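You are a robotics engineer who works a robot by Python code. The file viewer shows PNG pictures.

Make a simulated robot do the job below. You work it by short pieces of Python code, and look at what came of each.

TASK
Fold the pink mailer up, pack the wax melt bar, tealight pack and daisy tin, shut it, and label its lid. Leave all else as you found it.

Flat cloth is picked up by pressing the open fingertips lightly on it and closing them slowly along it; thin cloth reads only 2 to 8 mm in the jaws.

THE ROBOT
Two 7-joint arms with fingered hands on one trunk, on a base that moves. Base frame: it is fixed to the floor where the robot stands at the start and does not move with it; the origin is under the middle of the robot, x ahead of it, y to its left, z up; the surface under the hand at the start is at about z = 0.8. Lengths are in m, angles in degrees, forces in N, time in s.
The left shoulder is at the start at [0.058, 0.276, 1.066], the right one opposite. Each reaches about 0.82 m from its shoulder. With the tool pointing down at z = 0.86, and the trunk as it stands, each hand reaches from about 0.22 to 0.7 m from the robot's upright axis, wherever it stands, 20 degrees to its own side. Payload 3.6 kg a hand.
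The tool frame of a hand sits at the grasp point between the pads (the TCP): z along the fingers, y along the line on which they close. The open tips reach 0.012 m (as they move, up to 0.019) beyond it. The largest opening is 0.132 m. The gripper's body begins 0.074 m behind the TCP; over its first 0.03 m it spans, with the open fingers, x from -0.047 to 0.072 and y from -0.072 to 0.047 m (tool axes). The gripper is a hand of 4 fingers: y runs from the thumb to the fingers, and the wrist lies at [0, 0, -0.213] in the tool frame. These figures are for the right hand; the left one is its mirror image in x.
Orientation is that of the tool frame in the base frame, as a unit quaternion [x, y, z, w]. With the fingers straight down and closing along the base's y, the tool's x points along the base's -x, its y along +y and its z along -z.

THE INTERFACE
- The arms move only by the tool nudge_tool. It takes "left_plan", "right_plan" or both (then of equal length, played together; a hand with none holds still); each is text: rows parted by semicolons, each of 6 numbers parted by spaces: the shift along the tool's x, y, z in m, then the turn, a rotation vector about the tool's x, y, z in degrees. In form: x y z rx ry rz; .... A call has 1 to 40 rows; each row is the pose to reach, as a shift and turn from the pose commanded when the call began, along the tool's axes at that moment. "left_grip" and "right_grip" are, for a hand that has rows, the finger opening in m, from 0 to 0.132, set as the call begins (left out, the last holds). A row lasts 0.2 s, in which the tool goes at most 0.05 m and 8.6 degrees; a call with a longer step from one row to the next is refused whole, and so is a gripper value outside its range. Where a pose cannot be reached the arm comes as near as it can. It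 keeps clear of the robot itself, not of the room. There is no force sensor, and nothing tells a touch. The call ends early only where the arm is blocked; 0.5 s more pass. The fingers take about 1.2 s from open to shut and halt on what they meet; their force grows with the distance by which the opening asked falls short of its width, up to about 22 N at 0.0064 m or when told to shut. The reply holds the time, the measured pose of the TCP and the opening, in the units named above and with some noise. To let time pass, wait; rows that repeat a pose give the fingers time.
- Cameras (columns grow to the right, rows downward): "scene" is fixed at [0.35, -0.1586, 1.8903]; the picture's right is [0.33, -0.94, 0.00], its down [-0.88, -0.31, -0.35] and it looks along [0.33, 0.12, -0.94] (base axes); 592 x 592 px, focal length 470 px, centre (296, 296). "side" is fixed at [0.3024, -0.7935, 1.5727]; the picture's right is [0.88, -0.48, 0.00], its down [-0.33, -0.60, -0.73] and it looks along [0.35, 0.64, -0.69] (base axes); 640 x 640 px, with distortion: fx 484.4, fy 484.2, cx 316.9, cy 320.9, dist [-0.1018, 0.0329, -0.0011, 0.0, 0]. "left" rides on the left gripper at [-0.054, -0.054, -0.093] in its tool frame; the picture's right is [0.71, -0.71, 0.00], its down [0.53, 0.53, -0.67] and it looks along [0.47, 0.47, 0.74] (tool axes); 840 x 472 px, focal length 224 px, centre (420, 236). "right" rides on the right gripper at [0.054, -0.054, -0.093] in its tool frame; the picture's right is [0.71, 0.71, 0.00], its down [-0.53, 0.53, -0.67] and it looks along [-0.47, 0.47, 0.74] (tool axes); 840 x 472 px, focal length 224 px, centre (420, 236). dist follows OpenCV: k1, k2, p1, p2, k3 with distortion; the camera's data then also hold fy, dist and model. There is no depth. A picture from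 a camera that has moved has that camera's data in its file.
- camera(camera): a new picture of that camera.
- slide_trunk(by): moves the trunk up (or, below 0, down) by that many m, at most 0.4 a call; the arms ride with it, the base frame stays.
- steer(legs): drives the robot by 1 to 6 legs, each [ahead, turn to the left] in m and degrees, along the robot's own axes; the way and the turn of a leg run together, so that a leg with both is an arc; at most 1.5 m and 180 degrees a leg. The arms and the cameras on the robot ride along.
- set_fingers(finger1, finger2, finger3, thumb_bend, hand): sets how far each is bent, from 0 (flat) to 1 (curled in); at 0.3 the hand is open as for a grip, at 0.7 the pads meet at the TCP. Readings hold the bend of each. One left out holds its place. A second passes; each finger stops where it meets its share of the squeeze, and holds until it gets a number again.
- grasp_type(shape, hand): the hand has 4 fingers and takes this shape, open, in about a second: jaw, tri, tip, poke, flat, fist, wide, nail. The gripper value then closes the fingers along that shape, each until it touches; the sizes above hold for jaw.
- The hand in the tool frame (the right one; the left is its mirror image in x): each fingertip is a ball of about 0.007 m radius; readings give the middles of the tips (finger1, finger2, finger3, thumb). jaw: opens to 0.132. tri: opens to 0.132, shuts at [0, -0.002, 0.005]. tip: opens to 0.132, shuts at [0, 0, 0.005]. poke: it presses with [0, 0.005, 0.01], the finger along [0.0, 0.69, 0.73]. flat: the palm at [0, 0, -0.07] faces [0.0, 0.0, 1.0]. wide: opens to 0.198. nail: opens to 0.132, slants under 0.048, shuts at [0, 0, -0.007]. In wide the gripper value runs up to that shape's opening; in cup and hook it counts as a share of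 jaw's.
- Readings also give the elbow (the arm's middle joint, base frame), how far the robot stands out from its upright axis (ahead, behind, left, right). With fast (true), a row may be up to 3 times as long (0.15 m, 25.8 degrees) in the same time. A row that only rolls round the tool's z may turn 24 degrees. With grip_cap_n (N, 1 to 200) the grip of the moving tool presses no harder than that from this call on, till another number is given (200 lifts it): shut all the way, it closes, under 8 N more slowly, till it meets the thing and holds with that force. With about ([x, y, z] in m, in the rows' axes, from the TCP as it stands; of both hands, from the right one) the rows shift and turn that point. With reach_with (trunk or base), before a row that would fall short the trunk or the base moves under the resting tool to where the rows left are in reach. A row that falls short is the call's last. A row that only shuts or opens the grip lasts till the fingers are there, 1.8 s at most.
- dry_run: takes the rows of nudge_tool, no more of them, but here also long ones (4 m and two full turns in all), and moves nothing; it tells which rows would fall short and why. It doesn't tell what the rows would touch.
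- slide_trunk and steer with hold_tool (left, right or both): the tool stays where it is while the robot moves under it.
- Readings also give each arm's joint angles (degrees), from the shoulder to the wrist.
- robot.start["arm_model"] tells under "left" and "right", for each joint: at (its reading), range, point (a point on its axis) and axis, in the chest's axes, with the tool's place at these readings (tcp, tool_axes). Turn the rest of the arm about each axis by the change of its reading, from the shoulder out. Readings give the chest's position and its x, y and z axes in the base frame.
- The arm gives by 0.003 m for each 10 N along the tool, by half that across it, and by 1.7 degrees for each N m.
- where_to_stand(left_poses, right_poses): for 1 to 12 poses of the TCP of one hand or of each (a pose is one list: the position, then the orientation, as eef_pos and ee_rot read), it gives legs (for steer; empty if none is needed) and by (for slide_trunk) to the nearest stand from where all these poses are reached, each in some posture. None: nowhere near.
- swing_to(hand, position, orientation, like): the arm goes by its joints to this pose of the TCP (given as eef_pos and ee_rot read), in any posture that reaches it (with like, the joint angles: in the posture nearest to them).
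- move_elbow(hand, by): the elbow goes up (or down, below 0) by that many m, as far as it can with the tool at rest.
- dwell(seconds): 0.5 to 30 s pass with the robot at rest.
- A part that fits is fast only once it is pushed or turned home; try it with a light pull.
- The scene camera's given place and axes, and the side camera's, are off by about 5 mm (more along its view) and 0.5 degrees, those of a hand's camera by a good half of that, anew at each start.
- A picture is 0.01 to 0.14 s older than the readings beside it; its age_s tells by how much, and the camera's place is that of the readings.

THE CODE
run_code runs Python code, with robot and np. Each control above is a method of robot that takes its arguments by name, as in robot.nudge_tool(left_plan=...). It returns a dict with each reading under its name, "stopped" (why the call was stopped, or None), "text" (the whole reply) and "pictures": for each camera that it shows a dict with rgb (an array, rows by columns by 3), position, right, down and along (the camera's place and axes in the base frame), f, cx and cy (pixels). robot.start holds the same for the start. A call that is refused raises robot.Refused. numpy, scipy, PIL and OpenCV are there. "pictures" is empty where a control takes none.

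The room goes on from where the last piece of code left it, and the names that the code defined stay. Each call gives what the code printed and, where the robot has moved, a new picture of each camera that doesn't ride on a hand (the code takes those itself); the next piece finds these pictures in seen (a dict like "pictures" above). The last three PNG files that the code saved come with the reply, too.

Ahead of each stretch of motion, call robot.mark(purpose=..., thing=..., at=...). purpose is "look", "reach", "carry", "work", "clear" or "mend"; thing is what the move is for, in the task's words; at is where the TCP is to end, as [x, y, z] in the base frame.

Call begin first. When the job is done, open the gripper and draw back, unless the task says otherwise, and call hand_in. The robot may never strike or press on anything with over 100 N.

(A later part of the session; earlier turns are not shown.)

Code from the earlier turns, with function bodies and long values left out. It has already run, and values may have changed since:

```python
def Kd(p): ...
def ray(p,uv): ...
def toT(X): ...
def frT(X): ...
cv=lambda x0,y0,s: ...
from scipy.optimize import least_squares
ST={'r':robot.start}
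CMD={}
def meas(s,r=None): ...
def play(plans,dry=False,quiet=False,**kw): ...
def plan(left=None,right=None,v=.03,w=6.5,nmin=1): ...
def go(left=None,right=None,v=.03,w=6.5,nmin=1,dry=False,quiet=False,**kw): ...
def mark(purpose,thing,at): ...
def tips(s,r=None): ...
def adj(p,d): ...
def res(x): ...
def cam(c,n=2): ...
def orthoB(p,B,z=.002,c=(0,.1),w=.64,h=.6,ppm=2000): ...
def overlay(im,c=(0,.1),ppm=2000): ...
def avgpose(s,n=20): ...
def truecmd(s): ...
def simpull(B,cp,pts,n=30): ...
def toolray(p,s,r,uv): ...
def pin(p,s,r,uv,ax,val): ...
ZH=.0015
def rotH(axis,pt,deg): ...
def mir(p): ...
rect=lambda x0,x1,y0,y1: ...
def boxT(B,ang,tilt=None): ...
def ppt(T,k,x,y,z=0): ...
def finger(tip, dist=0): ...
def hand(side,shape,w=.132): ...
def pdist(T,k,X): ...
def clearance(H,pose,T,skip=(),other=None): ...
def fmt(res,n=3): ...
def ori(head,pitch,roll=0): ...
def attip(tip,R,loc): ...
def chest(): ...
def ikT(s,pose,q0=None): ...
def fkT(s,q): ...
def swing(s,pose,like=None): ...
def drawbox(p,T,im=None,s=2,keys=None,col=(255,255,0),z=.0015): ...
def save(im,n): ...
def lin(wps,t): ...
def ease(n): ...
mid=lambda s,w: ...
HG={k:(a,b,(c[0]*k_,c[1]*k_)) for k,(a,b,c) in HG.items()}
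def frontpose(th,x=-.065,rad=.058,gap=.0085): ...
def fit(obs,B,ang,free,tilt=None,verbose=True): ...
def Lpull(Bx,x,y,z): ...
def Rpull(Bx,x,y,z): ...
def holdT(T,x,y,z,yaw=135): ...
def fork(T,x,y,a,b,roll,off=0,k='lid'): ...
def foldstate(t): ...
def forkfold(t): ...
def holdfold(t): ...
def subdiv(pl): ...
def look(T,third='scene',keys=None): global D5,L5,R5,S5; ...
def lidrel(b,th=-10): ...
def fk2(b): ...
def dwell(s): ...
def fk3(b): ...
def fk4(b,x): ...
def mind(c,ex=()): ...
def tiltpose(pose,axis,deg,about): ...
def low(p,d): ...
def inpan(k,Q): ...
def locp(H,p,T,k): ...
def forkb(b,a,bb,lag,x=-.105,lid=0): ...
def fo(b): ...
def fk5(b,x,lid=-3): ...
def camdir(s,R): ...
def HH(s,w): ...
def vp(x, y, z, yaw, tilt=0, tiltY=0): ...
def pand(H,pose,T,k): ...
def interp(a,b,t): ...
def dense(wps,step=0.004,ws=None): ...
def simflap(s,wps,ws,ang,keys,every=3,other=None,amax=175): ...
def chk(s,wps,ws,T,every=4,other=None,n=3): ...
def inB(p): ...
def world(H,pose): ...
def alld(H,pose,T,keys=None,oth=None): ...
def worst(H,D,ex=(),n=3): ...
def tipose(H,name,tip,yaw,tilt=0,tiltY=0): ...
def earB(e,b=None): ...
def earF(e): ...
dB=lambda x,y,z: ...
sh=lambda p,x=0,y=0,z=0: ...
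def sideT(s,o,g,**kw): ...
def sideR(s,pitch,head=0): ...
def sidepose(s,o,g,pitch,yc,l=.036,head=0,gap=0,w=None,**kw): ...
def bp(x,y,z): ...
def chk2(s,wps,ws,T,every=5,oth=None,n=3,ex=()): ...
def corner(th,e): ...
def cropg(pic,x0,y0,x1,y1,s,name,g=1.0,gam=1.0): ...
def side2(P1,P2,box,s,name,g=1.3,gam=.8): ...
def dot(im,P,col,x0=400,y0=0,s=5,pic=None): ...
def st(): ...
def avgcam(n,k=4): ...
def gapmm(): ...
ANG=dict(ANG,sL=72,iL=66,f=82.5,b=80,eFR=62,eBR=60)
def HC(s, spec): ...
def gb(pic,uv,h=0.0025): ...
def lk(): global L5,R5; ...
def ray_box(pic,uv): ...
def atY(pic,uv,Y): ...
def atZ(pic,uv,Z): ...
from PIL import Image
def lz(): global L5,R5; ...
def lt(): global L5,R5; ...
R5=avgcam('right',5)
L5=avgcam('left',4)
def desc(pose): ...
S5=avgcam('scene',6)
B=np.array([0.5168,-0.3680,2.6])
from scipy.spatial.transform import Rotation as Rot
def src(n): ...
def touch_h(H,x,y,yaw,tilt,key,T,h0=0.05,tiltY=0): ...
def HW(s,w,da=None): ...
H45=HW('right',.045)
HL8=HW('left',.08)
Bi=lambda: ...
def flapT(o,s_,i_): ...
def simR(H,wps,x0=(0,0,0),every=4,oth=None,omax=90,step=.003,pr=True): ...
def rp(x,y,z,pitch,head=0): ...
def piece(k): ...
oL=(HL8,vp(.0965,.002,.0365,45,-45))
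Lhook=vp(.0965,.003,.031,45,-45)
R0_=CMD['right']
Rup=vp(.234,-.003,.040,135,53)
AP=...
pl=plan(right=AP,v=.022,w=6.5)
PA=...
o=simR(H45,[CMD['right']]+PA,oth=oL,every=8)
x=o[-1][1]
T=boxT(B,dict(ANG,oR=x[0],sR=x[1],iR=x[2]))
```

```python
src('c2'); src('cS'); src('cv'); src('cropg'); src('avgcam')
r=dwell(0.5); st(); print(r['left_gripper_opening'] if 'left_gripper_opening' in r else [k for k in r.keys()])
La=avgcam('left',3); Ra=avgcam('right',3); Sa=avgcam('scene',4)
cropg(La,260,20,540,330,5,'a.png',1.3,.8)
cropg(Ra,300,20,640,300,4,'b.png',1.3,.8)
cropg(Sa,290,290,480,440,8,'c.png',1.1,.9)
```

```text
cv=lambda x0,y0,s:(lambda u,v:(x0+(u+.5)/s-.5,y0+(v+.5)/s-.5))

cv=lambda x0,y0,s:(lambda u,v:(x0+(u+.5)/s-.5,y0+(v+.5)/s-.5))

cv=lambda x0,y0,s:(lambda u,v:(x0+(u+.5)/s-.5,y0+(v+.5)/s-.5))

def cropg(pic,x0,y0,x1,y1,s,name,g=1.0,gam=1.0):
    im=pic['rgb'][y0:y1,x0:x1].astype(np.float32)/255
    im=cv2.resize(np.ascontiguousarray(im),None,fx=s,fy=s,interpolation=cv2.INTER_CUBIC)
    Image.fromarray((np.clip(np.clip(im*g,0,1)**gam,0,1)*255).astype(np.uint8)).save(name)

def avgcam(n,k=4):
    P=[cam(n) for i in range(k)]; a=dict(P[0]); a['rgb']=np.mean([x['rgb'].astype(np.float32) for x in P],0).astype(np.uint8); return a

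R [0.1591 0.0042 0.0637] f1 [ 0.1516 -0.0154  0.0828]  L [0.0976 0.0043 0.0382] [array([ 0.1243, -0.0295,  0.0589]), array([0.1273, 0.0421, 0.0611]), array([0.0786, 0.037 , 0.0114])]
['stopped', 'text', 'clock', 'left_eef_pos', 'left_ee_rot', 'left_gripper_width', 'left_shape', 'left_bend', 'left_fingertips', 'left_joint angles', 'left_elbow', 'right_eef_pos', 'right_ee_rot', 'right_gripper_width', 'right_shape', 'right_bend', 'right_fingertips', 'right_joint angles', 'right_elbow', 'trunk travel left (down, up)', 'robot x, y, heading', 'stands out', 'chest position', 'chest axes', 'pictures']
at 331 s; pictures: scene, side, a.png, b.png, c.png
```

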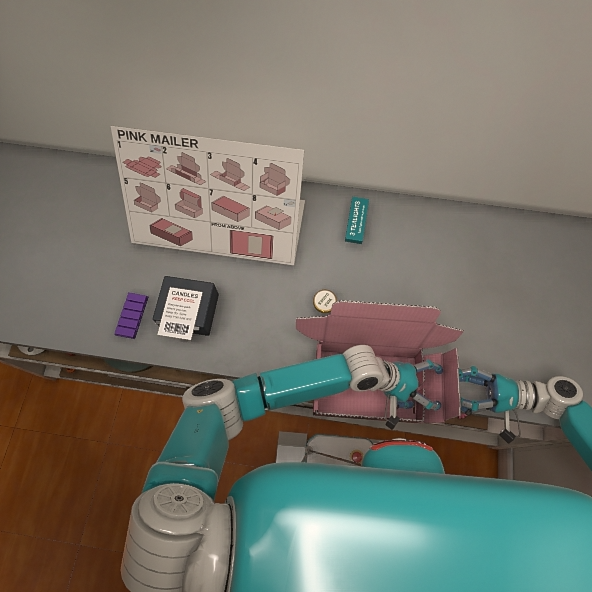

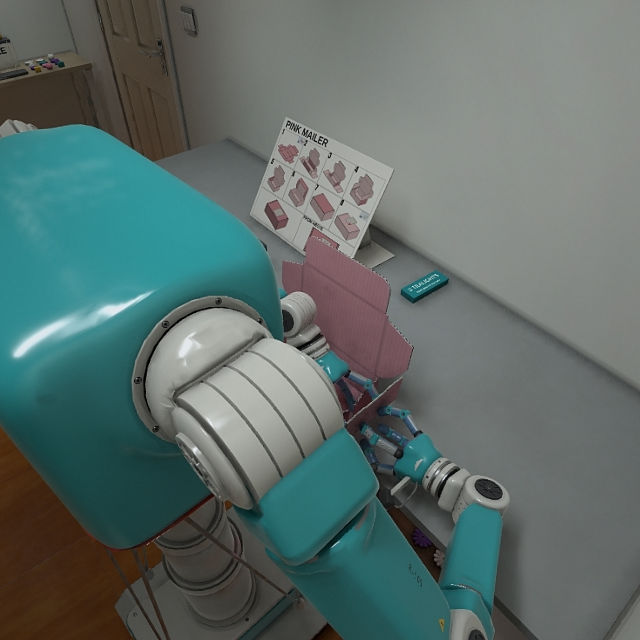

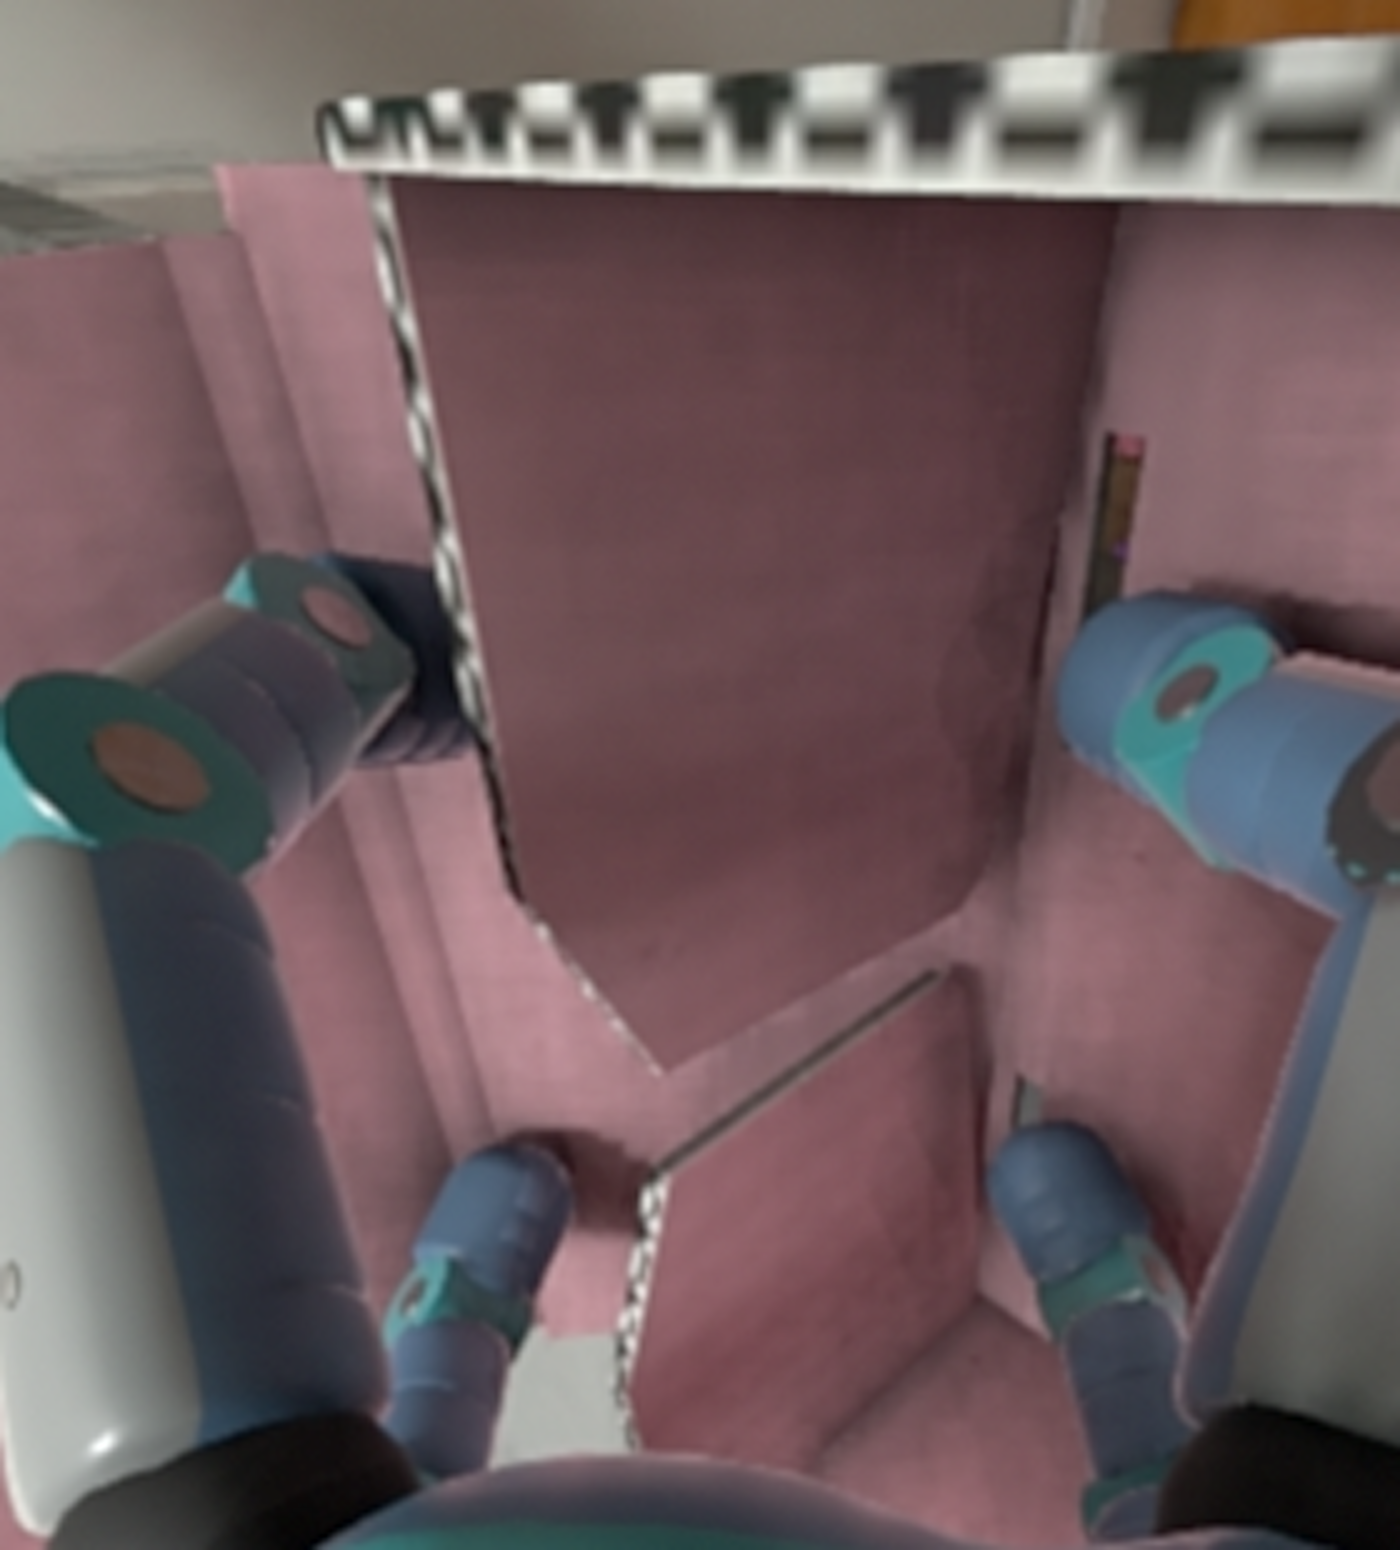

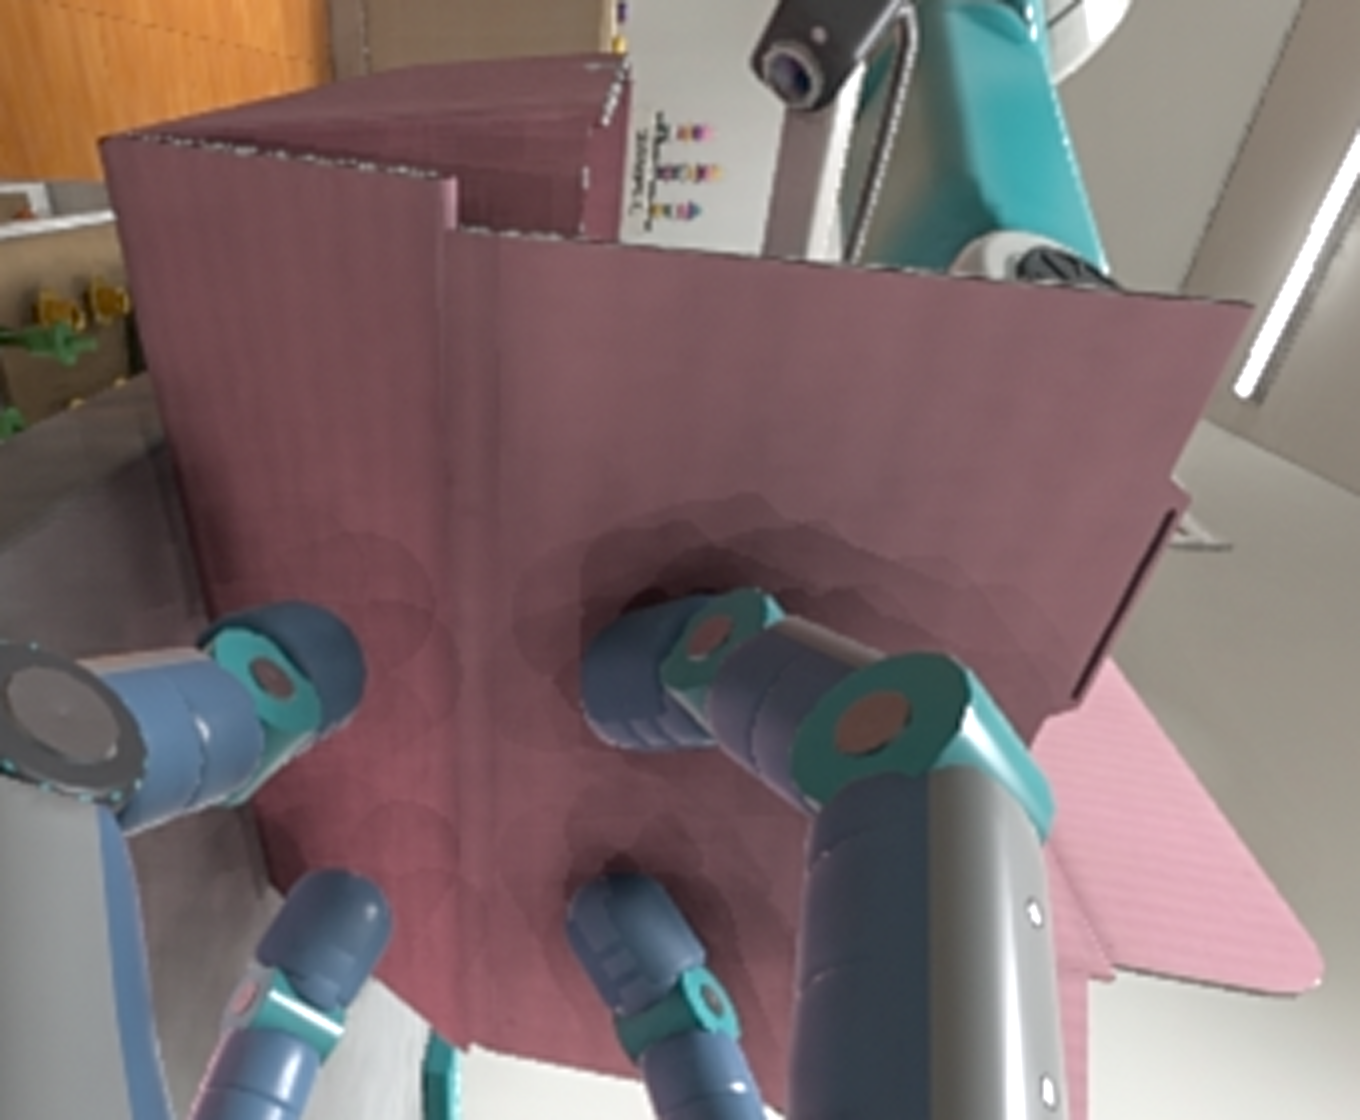

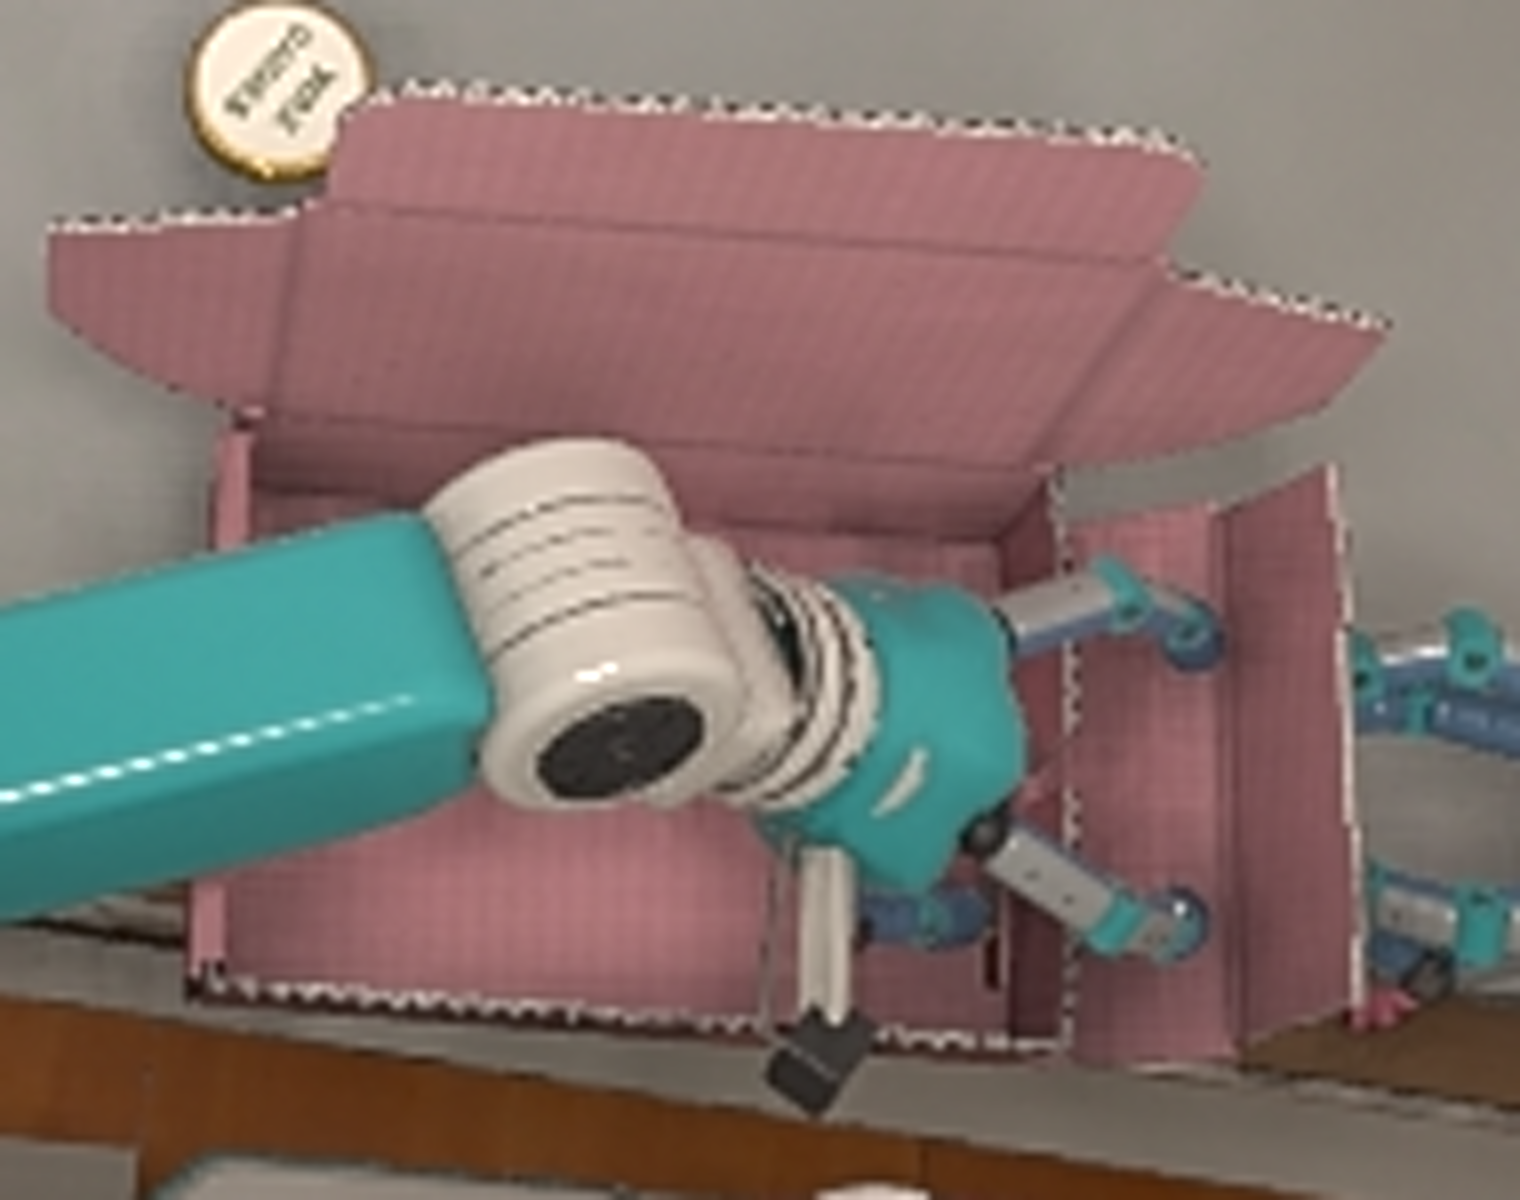

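```python
def boxT6(B,ang,z=0,rx=0,ry=0):
    M=boxT(B,{})['base'].copy(); D=np.eye(4); D[:3,:3]=Rot.from_euler('xy',[rx,ry],degrees=True).as_matrix(); D[2,3]=z/1000; M=M@D
    T={'base':M}
    for k,(par,ax,pt) in HG.items(): T[k]=T[par]@rotH(ax,pt+(ZH,),ang.get(k,0))
    return T
def fit6(obs,B,ang,free,verbose=True):
    def unpack(x):
        B2=np.array(B,float); a=dict(ang); e={}
        for n,v in zip(free,x):
            if n in('u','v'): B2['uv'.index(n)]=v/1000
            elif n=='h': B2[2]=v
            elif n in('z','rx','ry'): e[n]=v
            elif n=='gR': a['sR']=v*.55; a['iR']=v*.45
            else: a[n]=v
        return B2,a,e
    def f(x):
        B2,a,e=unpack(x); T=boxT6(B2,a,**e); r=[]
        for o in obs:
            p,k,xy,uv=o[:4]; wt=o[4] if len(o)>4 else 1
            X=frT(ppt(T,k,*xy[:2],xy[2] if len(xy)>2 else 0)); c,v=ray(p,uv); d=X-c; er=d-v*(d@v); K,ds,R,_=Kd(p); r+=list((R@er)[:2]*1000*wt)
        return np.array(r)
    x0=[{'u':B[0]*1000,'v':B[1]*1000,'h':B[2],'gR':ang.get('sR',0)+ang.get('iR',0)}.get(n,ang.get(n,0.)) for n in free]
    s=least_squares(f,np.array(x0,float)+1e-3,loss='soft_l1',f_scale=2)
    if verbose: print({n:round(float(v),1) for n,v in zip(free,s.x)},'res',np.round(s.fun,1))
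    return unpack(s.x)
a5=cv(260,20,5); b4=cv(300,20,4); c8=cv(290,290,8); c2=cv(0,0,2)
oLc=[(La,'eFR',(.182344,-.127839),a5(665,1075)),(La,'eFR',(.182344,-.077298),a5(965,912)),(La,'eFR',(.15856,-.140722),a5(520,895)),(La,'eBR',(.182344,.127839),a5(660,1178)),(La,'eBR',(.182344,.077298),a5(945,968)),(La,'f',(.1125,-.1447),a5(335,135)),(La,'oR',(.186308,-.0739,.001),a5(218,165)),(La,'base',(.1113,.0727,.001),a5(980,1295)),(La,'base',(.108,-.039,.001),a5(1128,435)),(L5,'iR',(.262615,-.067388),c2(40,208))]
oRc=[(Ra,'oR',(.115,-.0739,-.001),b4(103,143)),(Ra,'oR',(.186308,-.0739),b4(455,180)),(Ra,'iR',(.262615,-.067388),b4(1252,303)),(Ra,'oR',(.115,.0739,-.001),b4(272,892)),(Ra,'oR',(.186308,.0739,-.001),b4(468,1050))]
oSc=[(Sa,'lid',(-.104,.2899),c8(305,205),.6),(Sa,'lid',(.104,.2899),c8(1168,263),.6),(Sa,'lid',(-.104,.1447),c8(268,412),.6),(Sa,'lid',(.104,.1447),c8(1035,465),.6),(Sa,'f',(-.1125,-.1447),c8(210,985),.6),(Sa,'f',(.1125,-.1447),c8(1065,1050),.6)]
B2,A2,E2=fit6(oLc+oRc+oSc,B,dict(ANG,oR=55,sR=14,iR=10),['u','v','h','z','rx','ry','f','b','lid','eFR','eBR','oR','gR'])
print(La['position'],L5['position'],frT(meas('left')[0]))
```

```text
{'u': 521.0, 'v': -348.1, 'h': 4.2, 'z': -1.2, 'rx': 0.5, 'ry': -0.7, 'f': 87.2, 'b': 86.2, 'lid': -1.9, 'eFR': 87.9, 'eBR': 86.3, 'oR': 52.3, 'gR': 30.2} res [-1.   0.3  1.7 -1.8 -0.8  1.2 -1.2  0.4  1.4 -1.5 -0.5 -1.  -0.2  0.1 -0.3 -0.7 -0.4 12.3 -0.6  0.  -1.3  0.8 -1.   0.7  0.5 -0.1  0.2 -1.2  0.4 -0.1 -0.5 -0.3 -0.   0.2  0.7 -0.4 -1.   0.  -0.7
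 -0.3  0.3  0.1]
[ 0.5127 -0.3113  0.9045] [ 0.5112 -0.3103  0.9036] [ 0.6015 -0.3617  0.8382]
at 331 s; pictures: none, as the robot has not moved
```

```python
B_old=B.copy(); B=B2.copy(); ANG.update(f=87.2,b=85.5,lid=-1,eFR=87.9,eBR=86.3,oR=52,sR=16.5,iR=13.5)
ps=[cam('left') for i in range(8)]
for p in ps: print(inB(toT(p['position'])).round(4),np.round(p['along'],3))
ps2=[cam('right') for i in range(4)]
for p in ps2: print(inB(toT(p['position'])).round(4))
d=np.std([p['rgb'].astype(np.float32) for p in ps],0).mean(2)
Image.fromarray(np.clip(d*12,0,255).astype(np.uint8)).save('a.png')
print(ST['r']['left_bend'],ST['r']['left_fingertips'],inB(CMD['left'][0]))
```

```text
[ 0.0459 -0.0772  0.1045] [ 0.775 -0.363 -0.517]
[ 0.0459 -0.0772  0.1045] [ 0.775 -0.363 -0.517]
[ 0.0459 -0.0772  0.1045] [ 0.775 -0.363 -0.517]
[ 0.0459 -0.0772  0.1045] [ 0.775 -0.363 -0.517]
[ 0.0459 -0.0772  0.1045] [ 0.775 -0.363 -0.517]
[ 0.0459 -0.0772  0.1045] [ 0.775 -0.363 -0.517]
[ 0.0459 -0.0772  0.1045] [ 0.775 -0.363 -0.517]
[ 0.0459 -0.0772  0.1045] [ 0.775 -0.363 -0.517]
[ 0.2699 -0.0868  0.0769]
[ 0.2699 -0.0868  0.0769]
[ 0.2699 -0.0868  0.0769]
[ 0.2699 -0.0868  0.0769]
[0.46, 0.42, 0.46, 0.46] [[-0.0476, -0.0003, 0.0044], [0.0004, 0.053, 0.0054], [0.046, 0.0002, 0.0054], [0.0009, -0.045, 0.0058]] [ 0.1161 -0.0053  0.031 ]
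at 331 s; pictures: a.png
```

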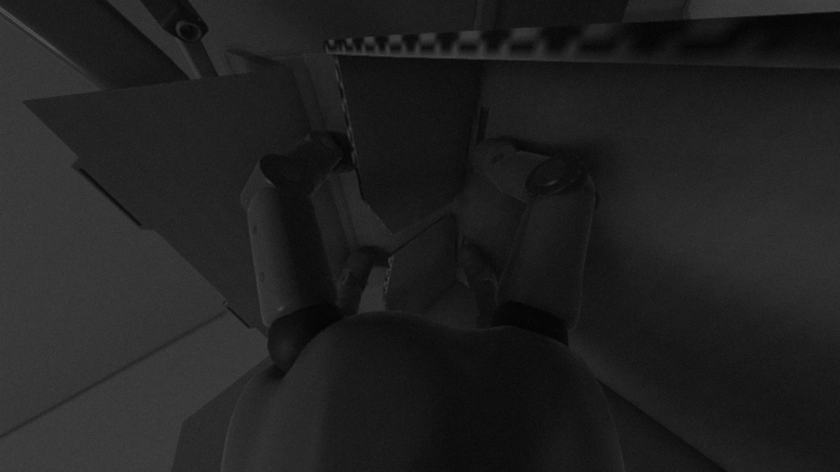

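```python
T=boxT(B,ANG); HL18=HW('left',.018); HR18=HW('right',.018)
print(desc(CMD['left']),desc(CMD['right']))
def chk3(H,wps,T,step=.008,oth=None,n=3):
    for t,p,w in dense(wps,step): print('%.2f'%t,inB(p[0]).round(3),worst(H,alld(H,p,T,oth=oth),n=n))
U1=sh(CMD['left'],-.004,.002,.041)
chk3(HL8,[meas('left'),U1],T,.006)
for yaw,tl in((45,-32),(90,-32),(90,-36)):
    h=touch_h(HL18,-.003,.01,yaw,tl,'base',T); p=vp(-.003,.01,h-.003,yaw,tl)
    sw=min((min(d.min() for k,d in alld(HL18,p,boxT(B,dict(ANG,oR=90,sR=g*.52,iR=g*.48)),keys=['iR']).items() if k=='iR'),g) for g in range(40,170,5))
    print(yaw,tl,round(h,4),worst(HL18,alld(HL18,p,T),n=5),'sweep',sw,[np.round(x,3) for x in ikT('left',p)])
Tf=boxT(B,dict(ANG,oR=90,sR=90,iR=90))
nest=vp(.1225,.0,.071,135,52)
for yaw in(45,90):
    p=vp(.0885,.0,.0275,yaw,-45); print(yaw,worst(HL18,alld(HL18,p,Tf,oth=(HR18,nest)),n=6),[np.round(x,3) for x in ikT('left',p)])
```

```text
(array([ 0.116, -0.005,  0.031]), [array([-0.48,  0.72, -0.5 ]), array([0.52, 0.69, 0.5 ]), array([ 0.71, -0.02, -0.71])]) (array([ 0.177, -0.006,  0.065]), [array([-0.12, -0.7 ,  0.7 ]), array([-0.08,  0.71,  0.7 ]), array([-0.99,  0.03, -0.14])])
0.17 [ 0.116 -0.004  0.044] [(7, 'f2tip', 'oR'), (7, 'thtip', 'base'), (8, 'f2tip', 'sR')]
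0.33 [ 0.115 -0.004  0.049] [(10, 'f2tip', 'iR'), (10, 'f2tip', 'sR'), (10, 'f3tip', 'eBR')]
0.50 [ 0.115 -0.004  0.055] [(11, 'f3tip', 'eBR'), (11, 'thtip', 'eFR'), (12, 'f2tip', 'iR')]
0.67 [ 0.114 -0.004  0.061] [(12, 'f3tip', 'eBR'), (12, 'thtip', 'eFR'), (13, 'f2tip', 'iR')]
0.83 [ 0.113 -0.003  0.066] [(13, 'f3tip', 'eBR'), (13, 'thtip', 'eFR'), (15, 'f2tip', 'iR')]
1.00 [ 0.112 -0.003  0.072] [(14, 'f3tip', 'eBR'), (14, 'thtip', 'eFR'), (17, 'f2tip', 'iR')]
45 -32 0.0202 [(-3, 'f3tip', 'base'), (0, 'f3tip', 'table'), (9, 'palm', 'iL'), (9, 'palm', 'sL'), (12, 'cam', 'f')] sweep (np.float64(0.026671328725735292), 100) [array([ 32.244,  25.587, -66.105,  97.15 ,  51.829, -55.972,  20.699]), np.float64(0.003), array([0.389, 0.021, 1.042])]
90 -32 0.0227 [(-3, 'f3tip', 'base'), (0, 'f3tip', 'table'), (11, 'palm', 'iL'), (11, 'palm', 'sL'), (16, 'f2p', 'b')] sweep (np.float64(0.015330077670592312), 95) [array([ 22.984,  19.973, -54.07 ,  97.271,  46.827, -65.608,  56.814]), np.float64(0.01), array([ 0.348, -0.001,  1.01 ])]
90 -36 0.0234 [(-3, 'f3tip', 'base'), (0, 'f3tip', 'table'), (4, 'palm', 'iL'), (4, 'palm', 'sL'), (11, 'palm', 'oL')] sweep (np.float64(0.018627535119474552), 100) [array([ 21.791,  21.294, -53.424,  97.121,  50.179, -61.492,  53.633]), np.float64(0.009), array([0.342, 0.007, 1.009])]
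45 [(-1, 'f1tip', 'iR'), (6, 'f1tip', 'eFR'), (6, 'f1tip', 'oR'), (6, 'f3tip', 'base'), (8, 'f2tip', 'eBR'), (9, 'cam', 'f')] [array([ 30.642,  15.163, -65.876,  88.518,  53.78 , -44.828,  15.758]), np.float64(0.001), array([ 0.384, -0.033,  1.021])]
90 [(-5, 'f1m', 'iR'), (1, 'f1m', 'sR'), (2, 'f1m', 'oR'), (2, 'f3m', 'base'), (3, 'f1m', 'other'), (4, 'f1m', 'eFR')] [array([ 21.581,   9.624, -54.381,  88.194,  49.162, -54.143,  50.993]), np.float64(0.009), array([ 0.342, -0.056,  0.996])]
at 331 s; pictures: none, as the robot has not moved
```

```python
hL=touch_h(HL18,-.002,.012,90,-30,'base',T); print(hL)
Lh=vp(-.002,.012,hL-.0055,90,-30)
WL=[vp(.070,.003,.078,58,-41),vp(.018,.009,.058,80,-33),vp(-.001,.012,hL+.008,90,-30),Lh]
U1=sh(CMD['left'],-.008,.002,.043)
chk3(HL18,[U1]+WL,T,.015)
mark('reach','floor of the pink mailer, to hold it',Lh[0])
r=go(left=[sh(CMD['left'],-.001,0,.022),U1],v=.016,quiet=True); st()
r=go(left=WL,v=.02,w=6.5,left_grip=.018); st()
look(T)
```

```text
0.02233012701892218
0.33 [ 0.095 -0.001  0.075] [(10, 'f1tip', 'eFR'), (10, 'f2tip', 'eBR'), (32, 'wrist', 'lid')]
0.67 [0.083 0.001 0.077] [(19, 'f1tip', 'eFR'), (19, 'f2tip', 'eBR'), (31, 'wrist', 'tuck')]
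1.00 [0.07  0.003 0.078] [(30, 'f1tip', 'eFR'), (31, 'f2tip', 'eBR'), (31, 'wrist', 'tuck')]
1.25 [0.057 0.004 0.073] [(30, 'wrist', 'tuck'), (31, 'wrist', 'lid'), (36, 'thp', 'f')]
1.50 [0.044 0.006 0.068] [(27, 'f2p', 'lid'), (29, 'wrist', 'tuck'), (33, 'wrist', 'wL')]
1.75 [0.031 0.008 0.063] [(24, 'f2p', 'lid'), (27, 'wrist', 'tuck'), (30, 'f2m', 'b')]
2.00 [0.018 0.009 0.058] [(21, 'f2p', 'lid'), (24, 'f2p', 'b'), (24, 'wrist', 'tuck')]
2.33 [0.012 0.01  0.049] [(18, 'f2p', 'lid'), (19, 'f2p', 'b'), (23, 'wrist', 'tuck')]
2.67 [0.005 0.011 0.04 ] [(16, 'f2p', 'b'), (17, 'f2p', 'lid'), (17, 'f3tip', 'base')]
3.00 [-0.001  0.012  0.03 ] [(8, 'f3tip', 'base'), (11, 'f3tip', 'table'), (14, 'f2p', 'b')]
4.00 [-0.002  0.012  0.017] [(-6, 'f3tip', 'base'), (-3, 'f3tip', 'table'), (13, 'f2p', 'b')]
TEXT ["left joints allow a turn about the tool's z of: [360.0, -130.0]"]
R [ 0.1766 -0.0047  0.0633] f1 [ 0.1677 -0.0262  0.0841]  L [ 0.1087 -0.003   0.073 ] [array([ 0.1341, -0.0361,  0.0923]), array([0.1373, 0.0291, 0.0931]), array([0.0892, 0.0311, 0.0461])]
TEXT ["left joints allow a turn about the tool's z of: [360.0, -140.0]"]
left p [ 0.5338 -0.346   0.8185] err mm [ 1.  -0.7  1.7] rot err [ 0.2 -0.1  0.2] w 0.0168 q [24.5, 19.5, -55.2, 97.0, 45.5, -67.2, 59.2] elbow [ 0.359 -0.003  1.013]
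R [ 0.1769 -0.0051  0.0632] f1 [ 0.1685 -0.0263  0.0825]  L [-0.0012  0.0129  0.0185] [array([0.0139, 0.0134, 0.0221]), array([0.0008, 0.0278, 0.0145]), array([-0.0094,  0.013 ,  0.0091])]
at 334 s; pictures: scene, side, a.png, b.png, c.png
```

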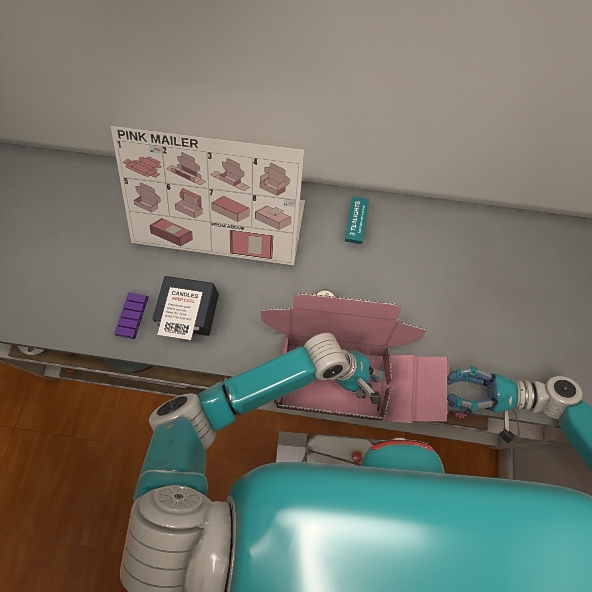

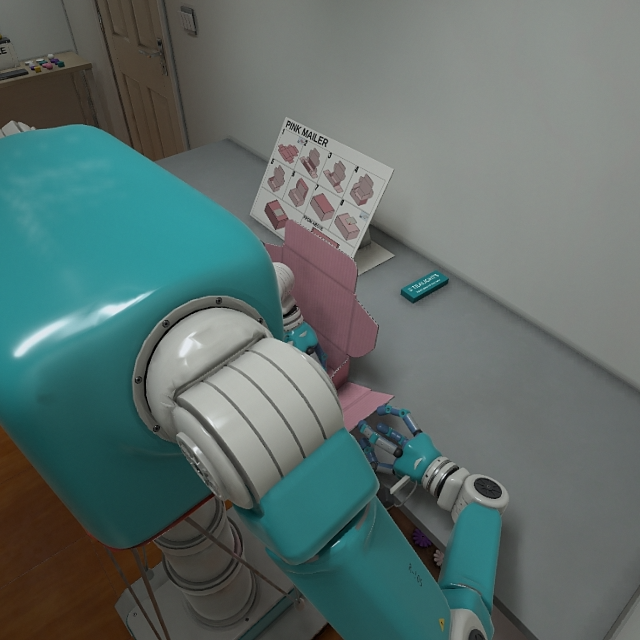

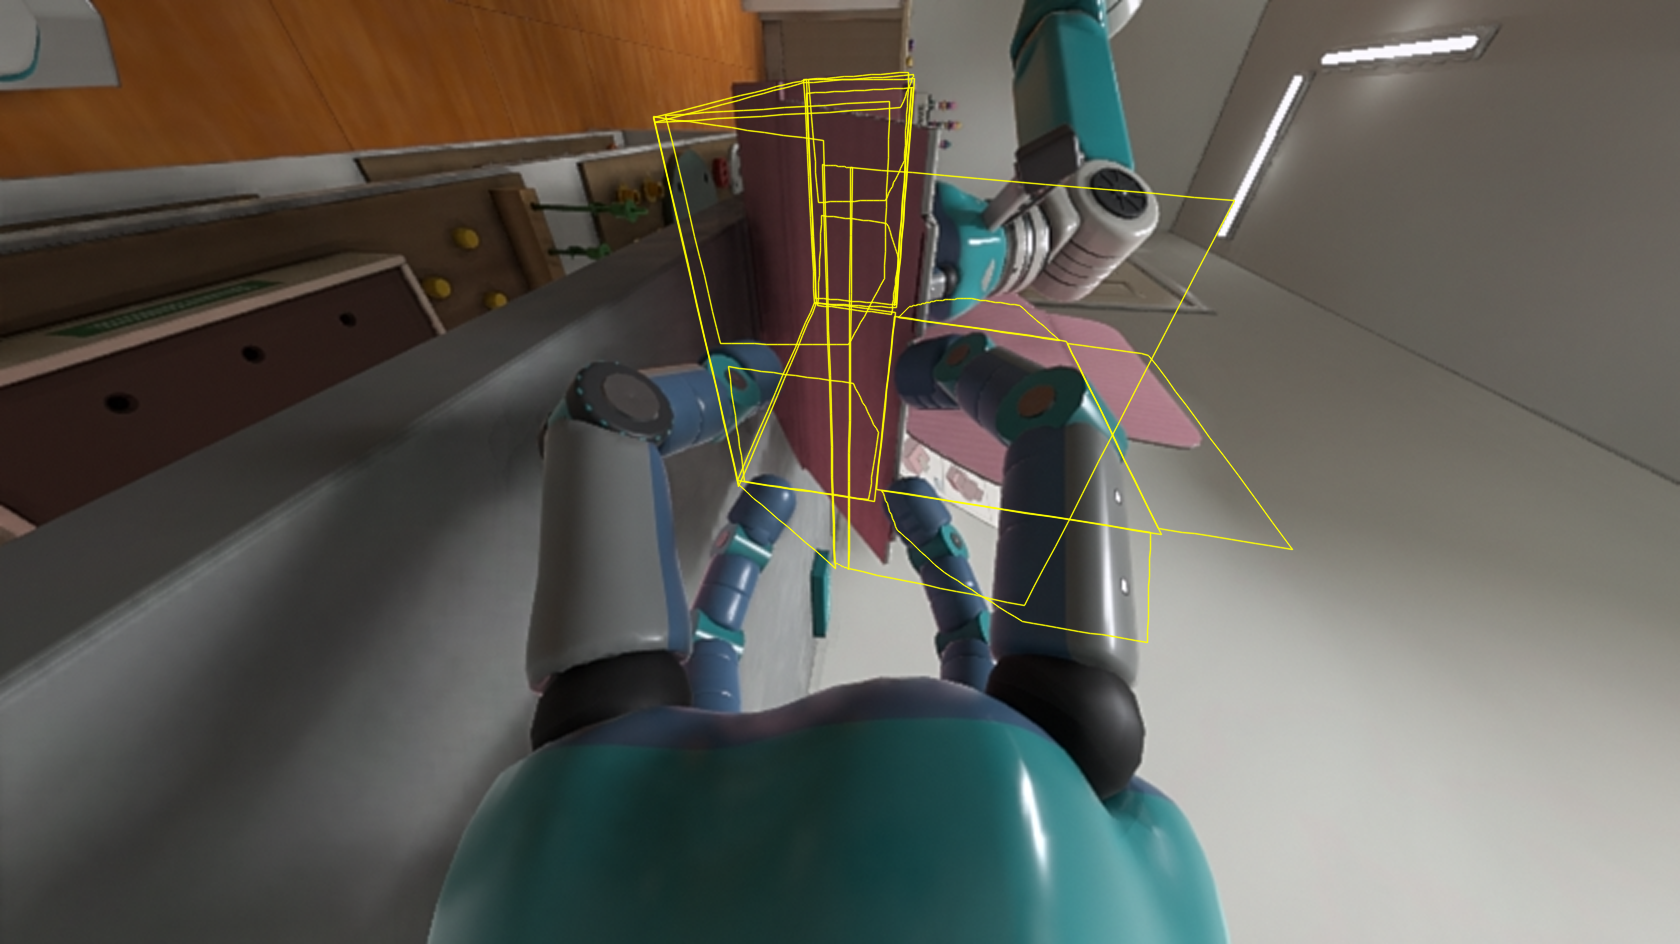

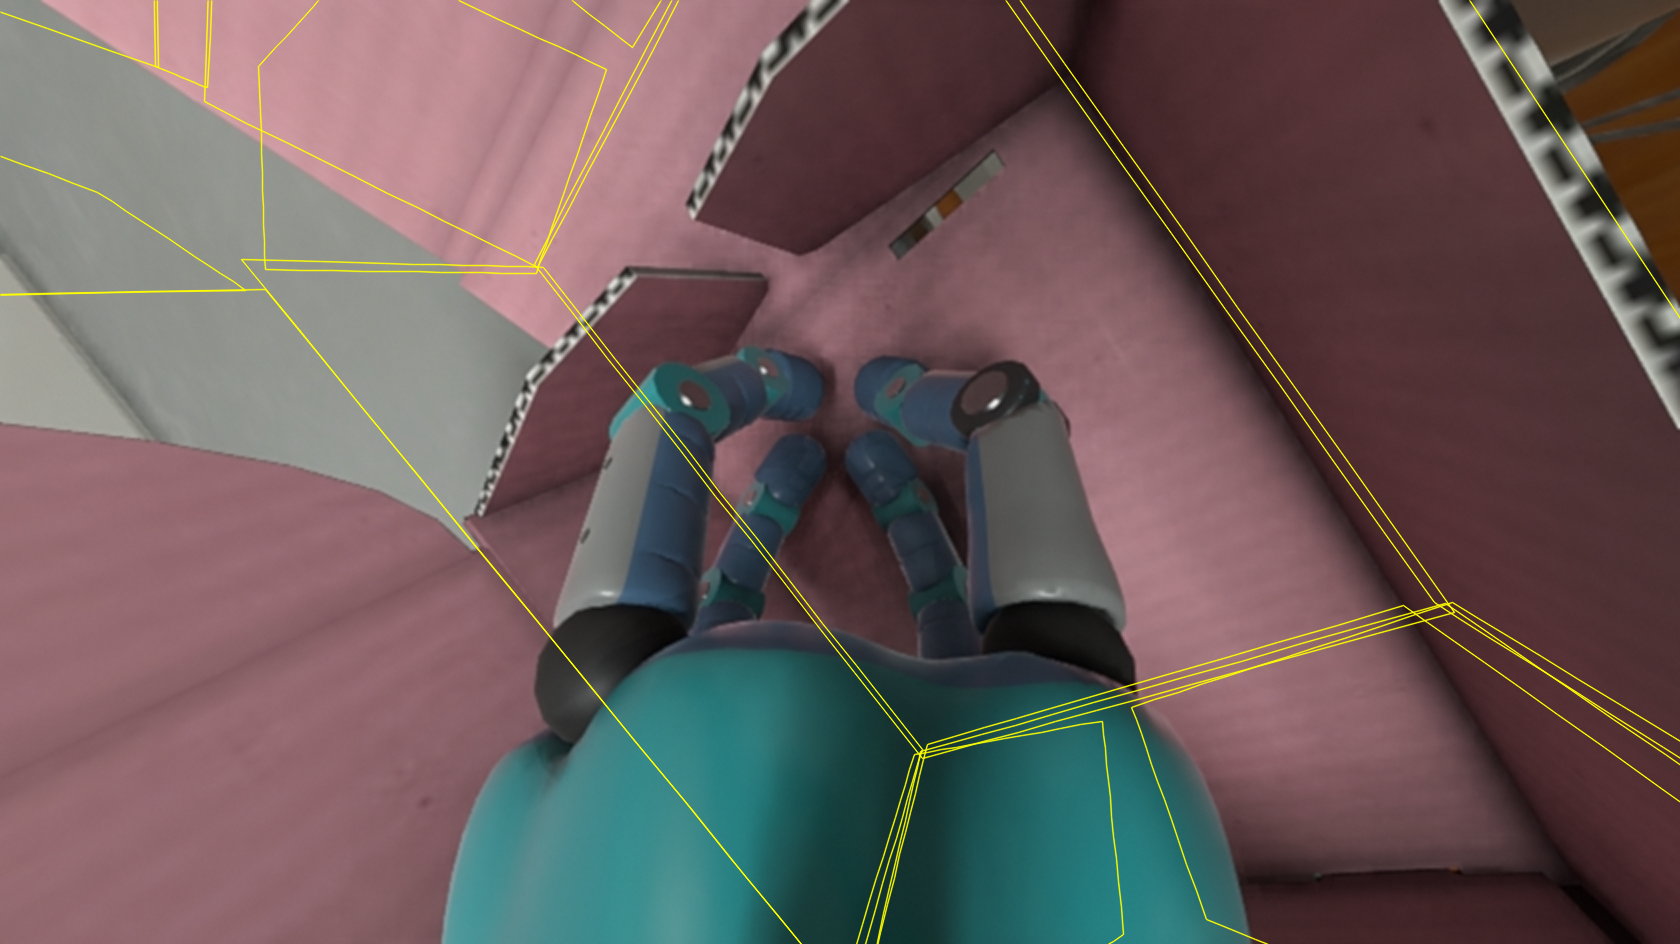

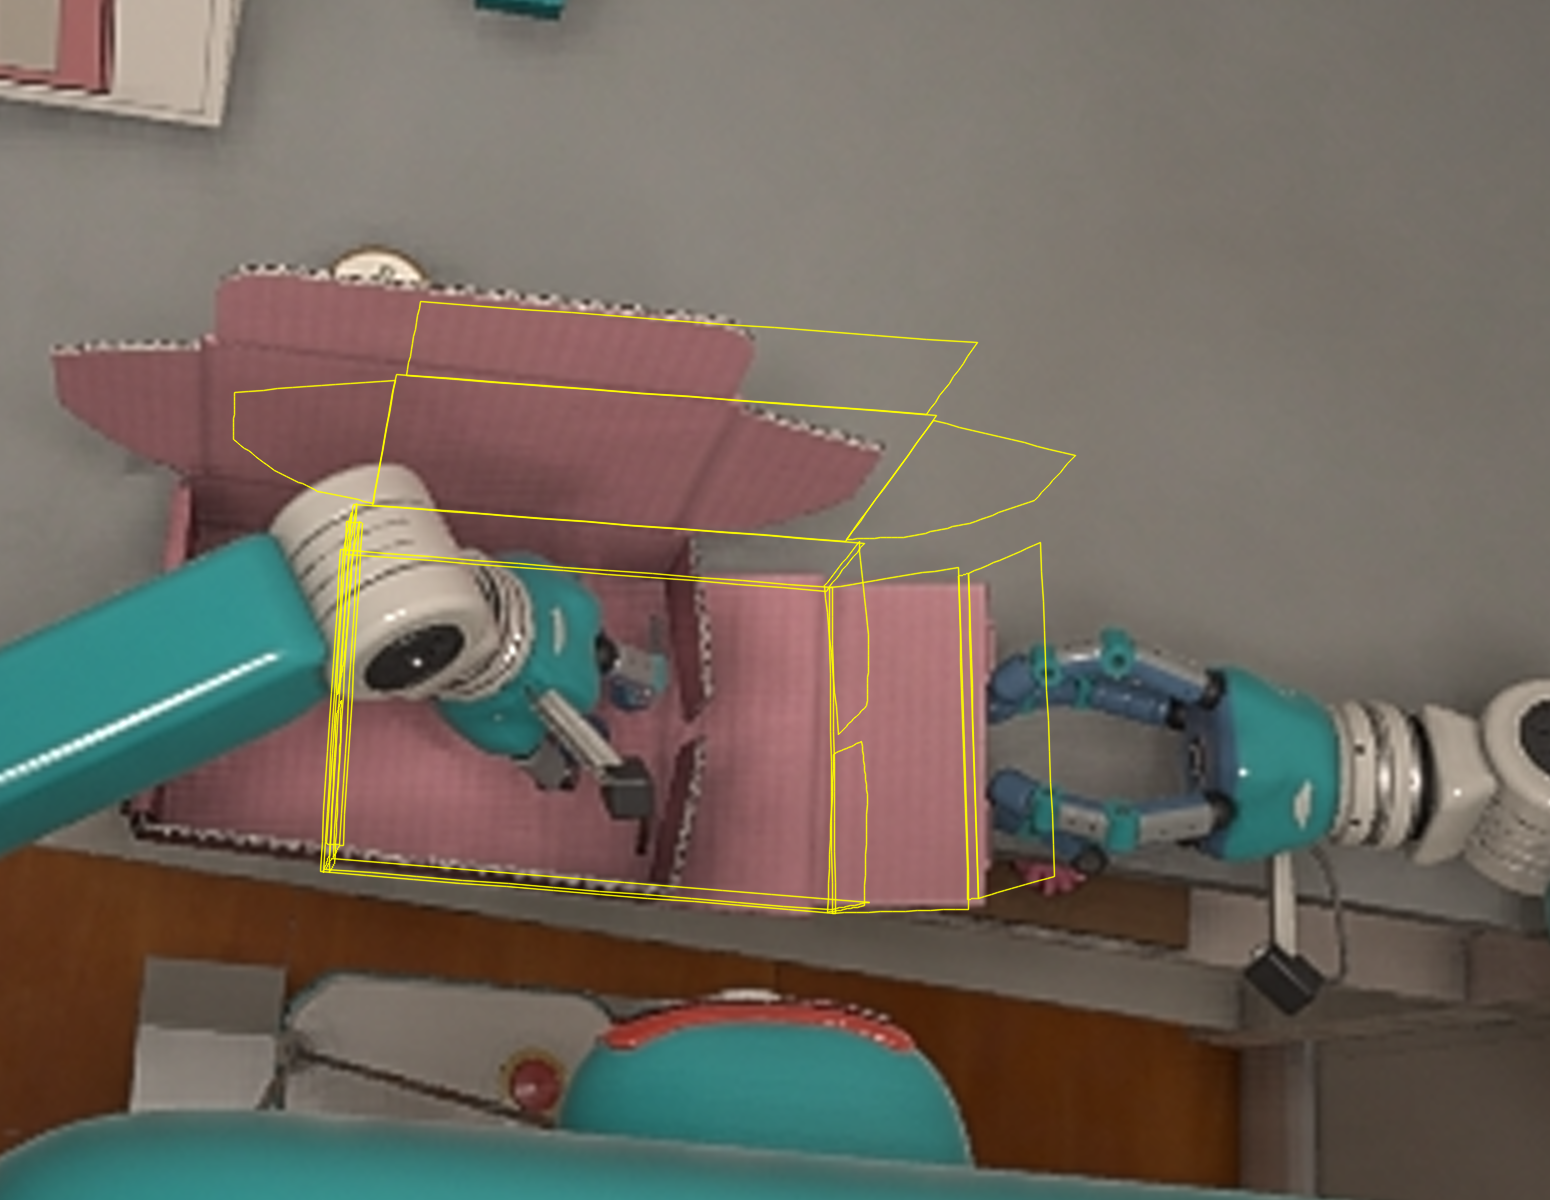

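```python
cS=cv(250,240,5)
ob=[(L5,'eFR',(.182344,-.127839),c2(692,215)),(L5,'eFR',(.182344,-.077298),c2(802,253)),(L5,'eFR',(.15856,-.140722),c2(770,55)),(L5,'eBR',(.182344,.127839),c2(628,270)),(L5,'eBR',(.182344,.077298),c2(768,283)),(L5,'eBR',(.15856,.140722),c2(530,375)),(L5,'eBR',(.1125,.1417),c2(480,517)),(L5,'base',(.108,-.039,.001),c2(1000,157)),(L5,'oR',(.186308,.0739,.001),c2(463,288)),
 (S5,'lid',(-.104,.2899),cS(210,340),.6),(S5,'lid',(.104,.2899),cS(740,400),.6),(S5,'lid',(-.104,.1447),cS(190,480),.6),(S5,'lid',(.104,.1447),cS(680,535),.6),(S5,'f',(-.1125,-.1447),cS(135,820),.6),(S5,'f',(.1125,-.1447),cS(678,890),.6),(S5,'iR',(.262615,.067388),cS(988,585),.6),(S5,'iR',(.262615,-.067388),cS(985,905),.6),
 (R5,'iR',(.262615,-.067388),c2(928,130)),(R5,'iR',(.262615,.067388),c2(886,563)),(R5,'oR',(.115,-.0739,-.001),c2(733,85))]
B2,A2,E2=fit6(ob,B+[0,.08,0],dict(ANG,oR=28,sR=5,iR=5,eFR=80,eBR=80),['u','v','h','f','b','lid','eFR','eBR','oR','gR'])
B=B2.copy(); ANG=A2; T=boxT(B,ANG); st()
save(drawbox(R5,T),'a.png'); save(drawbox(L5,T),'b.png'); save(drawbox(S5,T,s=5)[1200:2400,1100:2650],'c.png')
```

```text
{'u': 516.9, 'v': -268.6, 'h': 1.9, 'f': 88.2, 'b': 86.4, 'lid': -2.8, 'eFR': 81.2, 'eBR': 80.2, 'oR': 30.3, 'gR': 3.3} res [-0.5 -0.3  1.5 -0.1 -1.7  0.8  0.  -0.2  2.  -1.9 -0.5  0.1 -0.4 -0.3 -9.5  6.5 -0.8 -0.8 -1.8 -0.1 -0.4 -0.1  3.  -0.4 -2.5 -0.6  0.4  2.  -1.8  0.8 -0.5  1.  -0.4  0.5  0.3  0.4 -0.2  0.3 -0.3
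  0.4]
R [0.2565 0.0034 0.0632] f1 [ 0.249  -0.0181  0.0825]  L [0.0779 0.0143 0.0185] [array([0.093 , 0.0155, 0.0221]), array([0.0793, 0.0293, 0.0145]), array([0.0697, 0.0141, 0.0091])]
at 334 s; pictures: a.png, b.png, c.png
```

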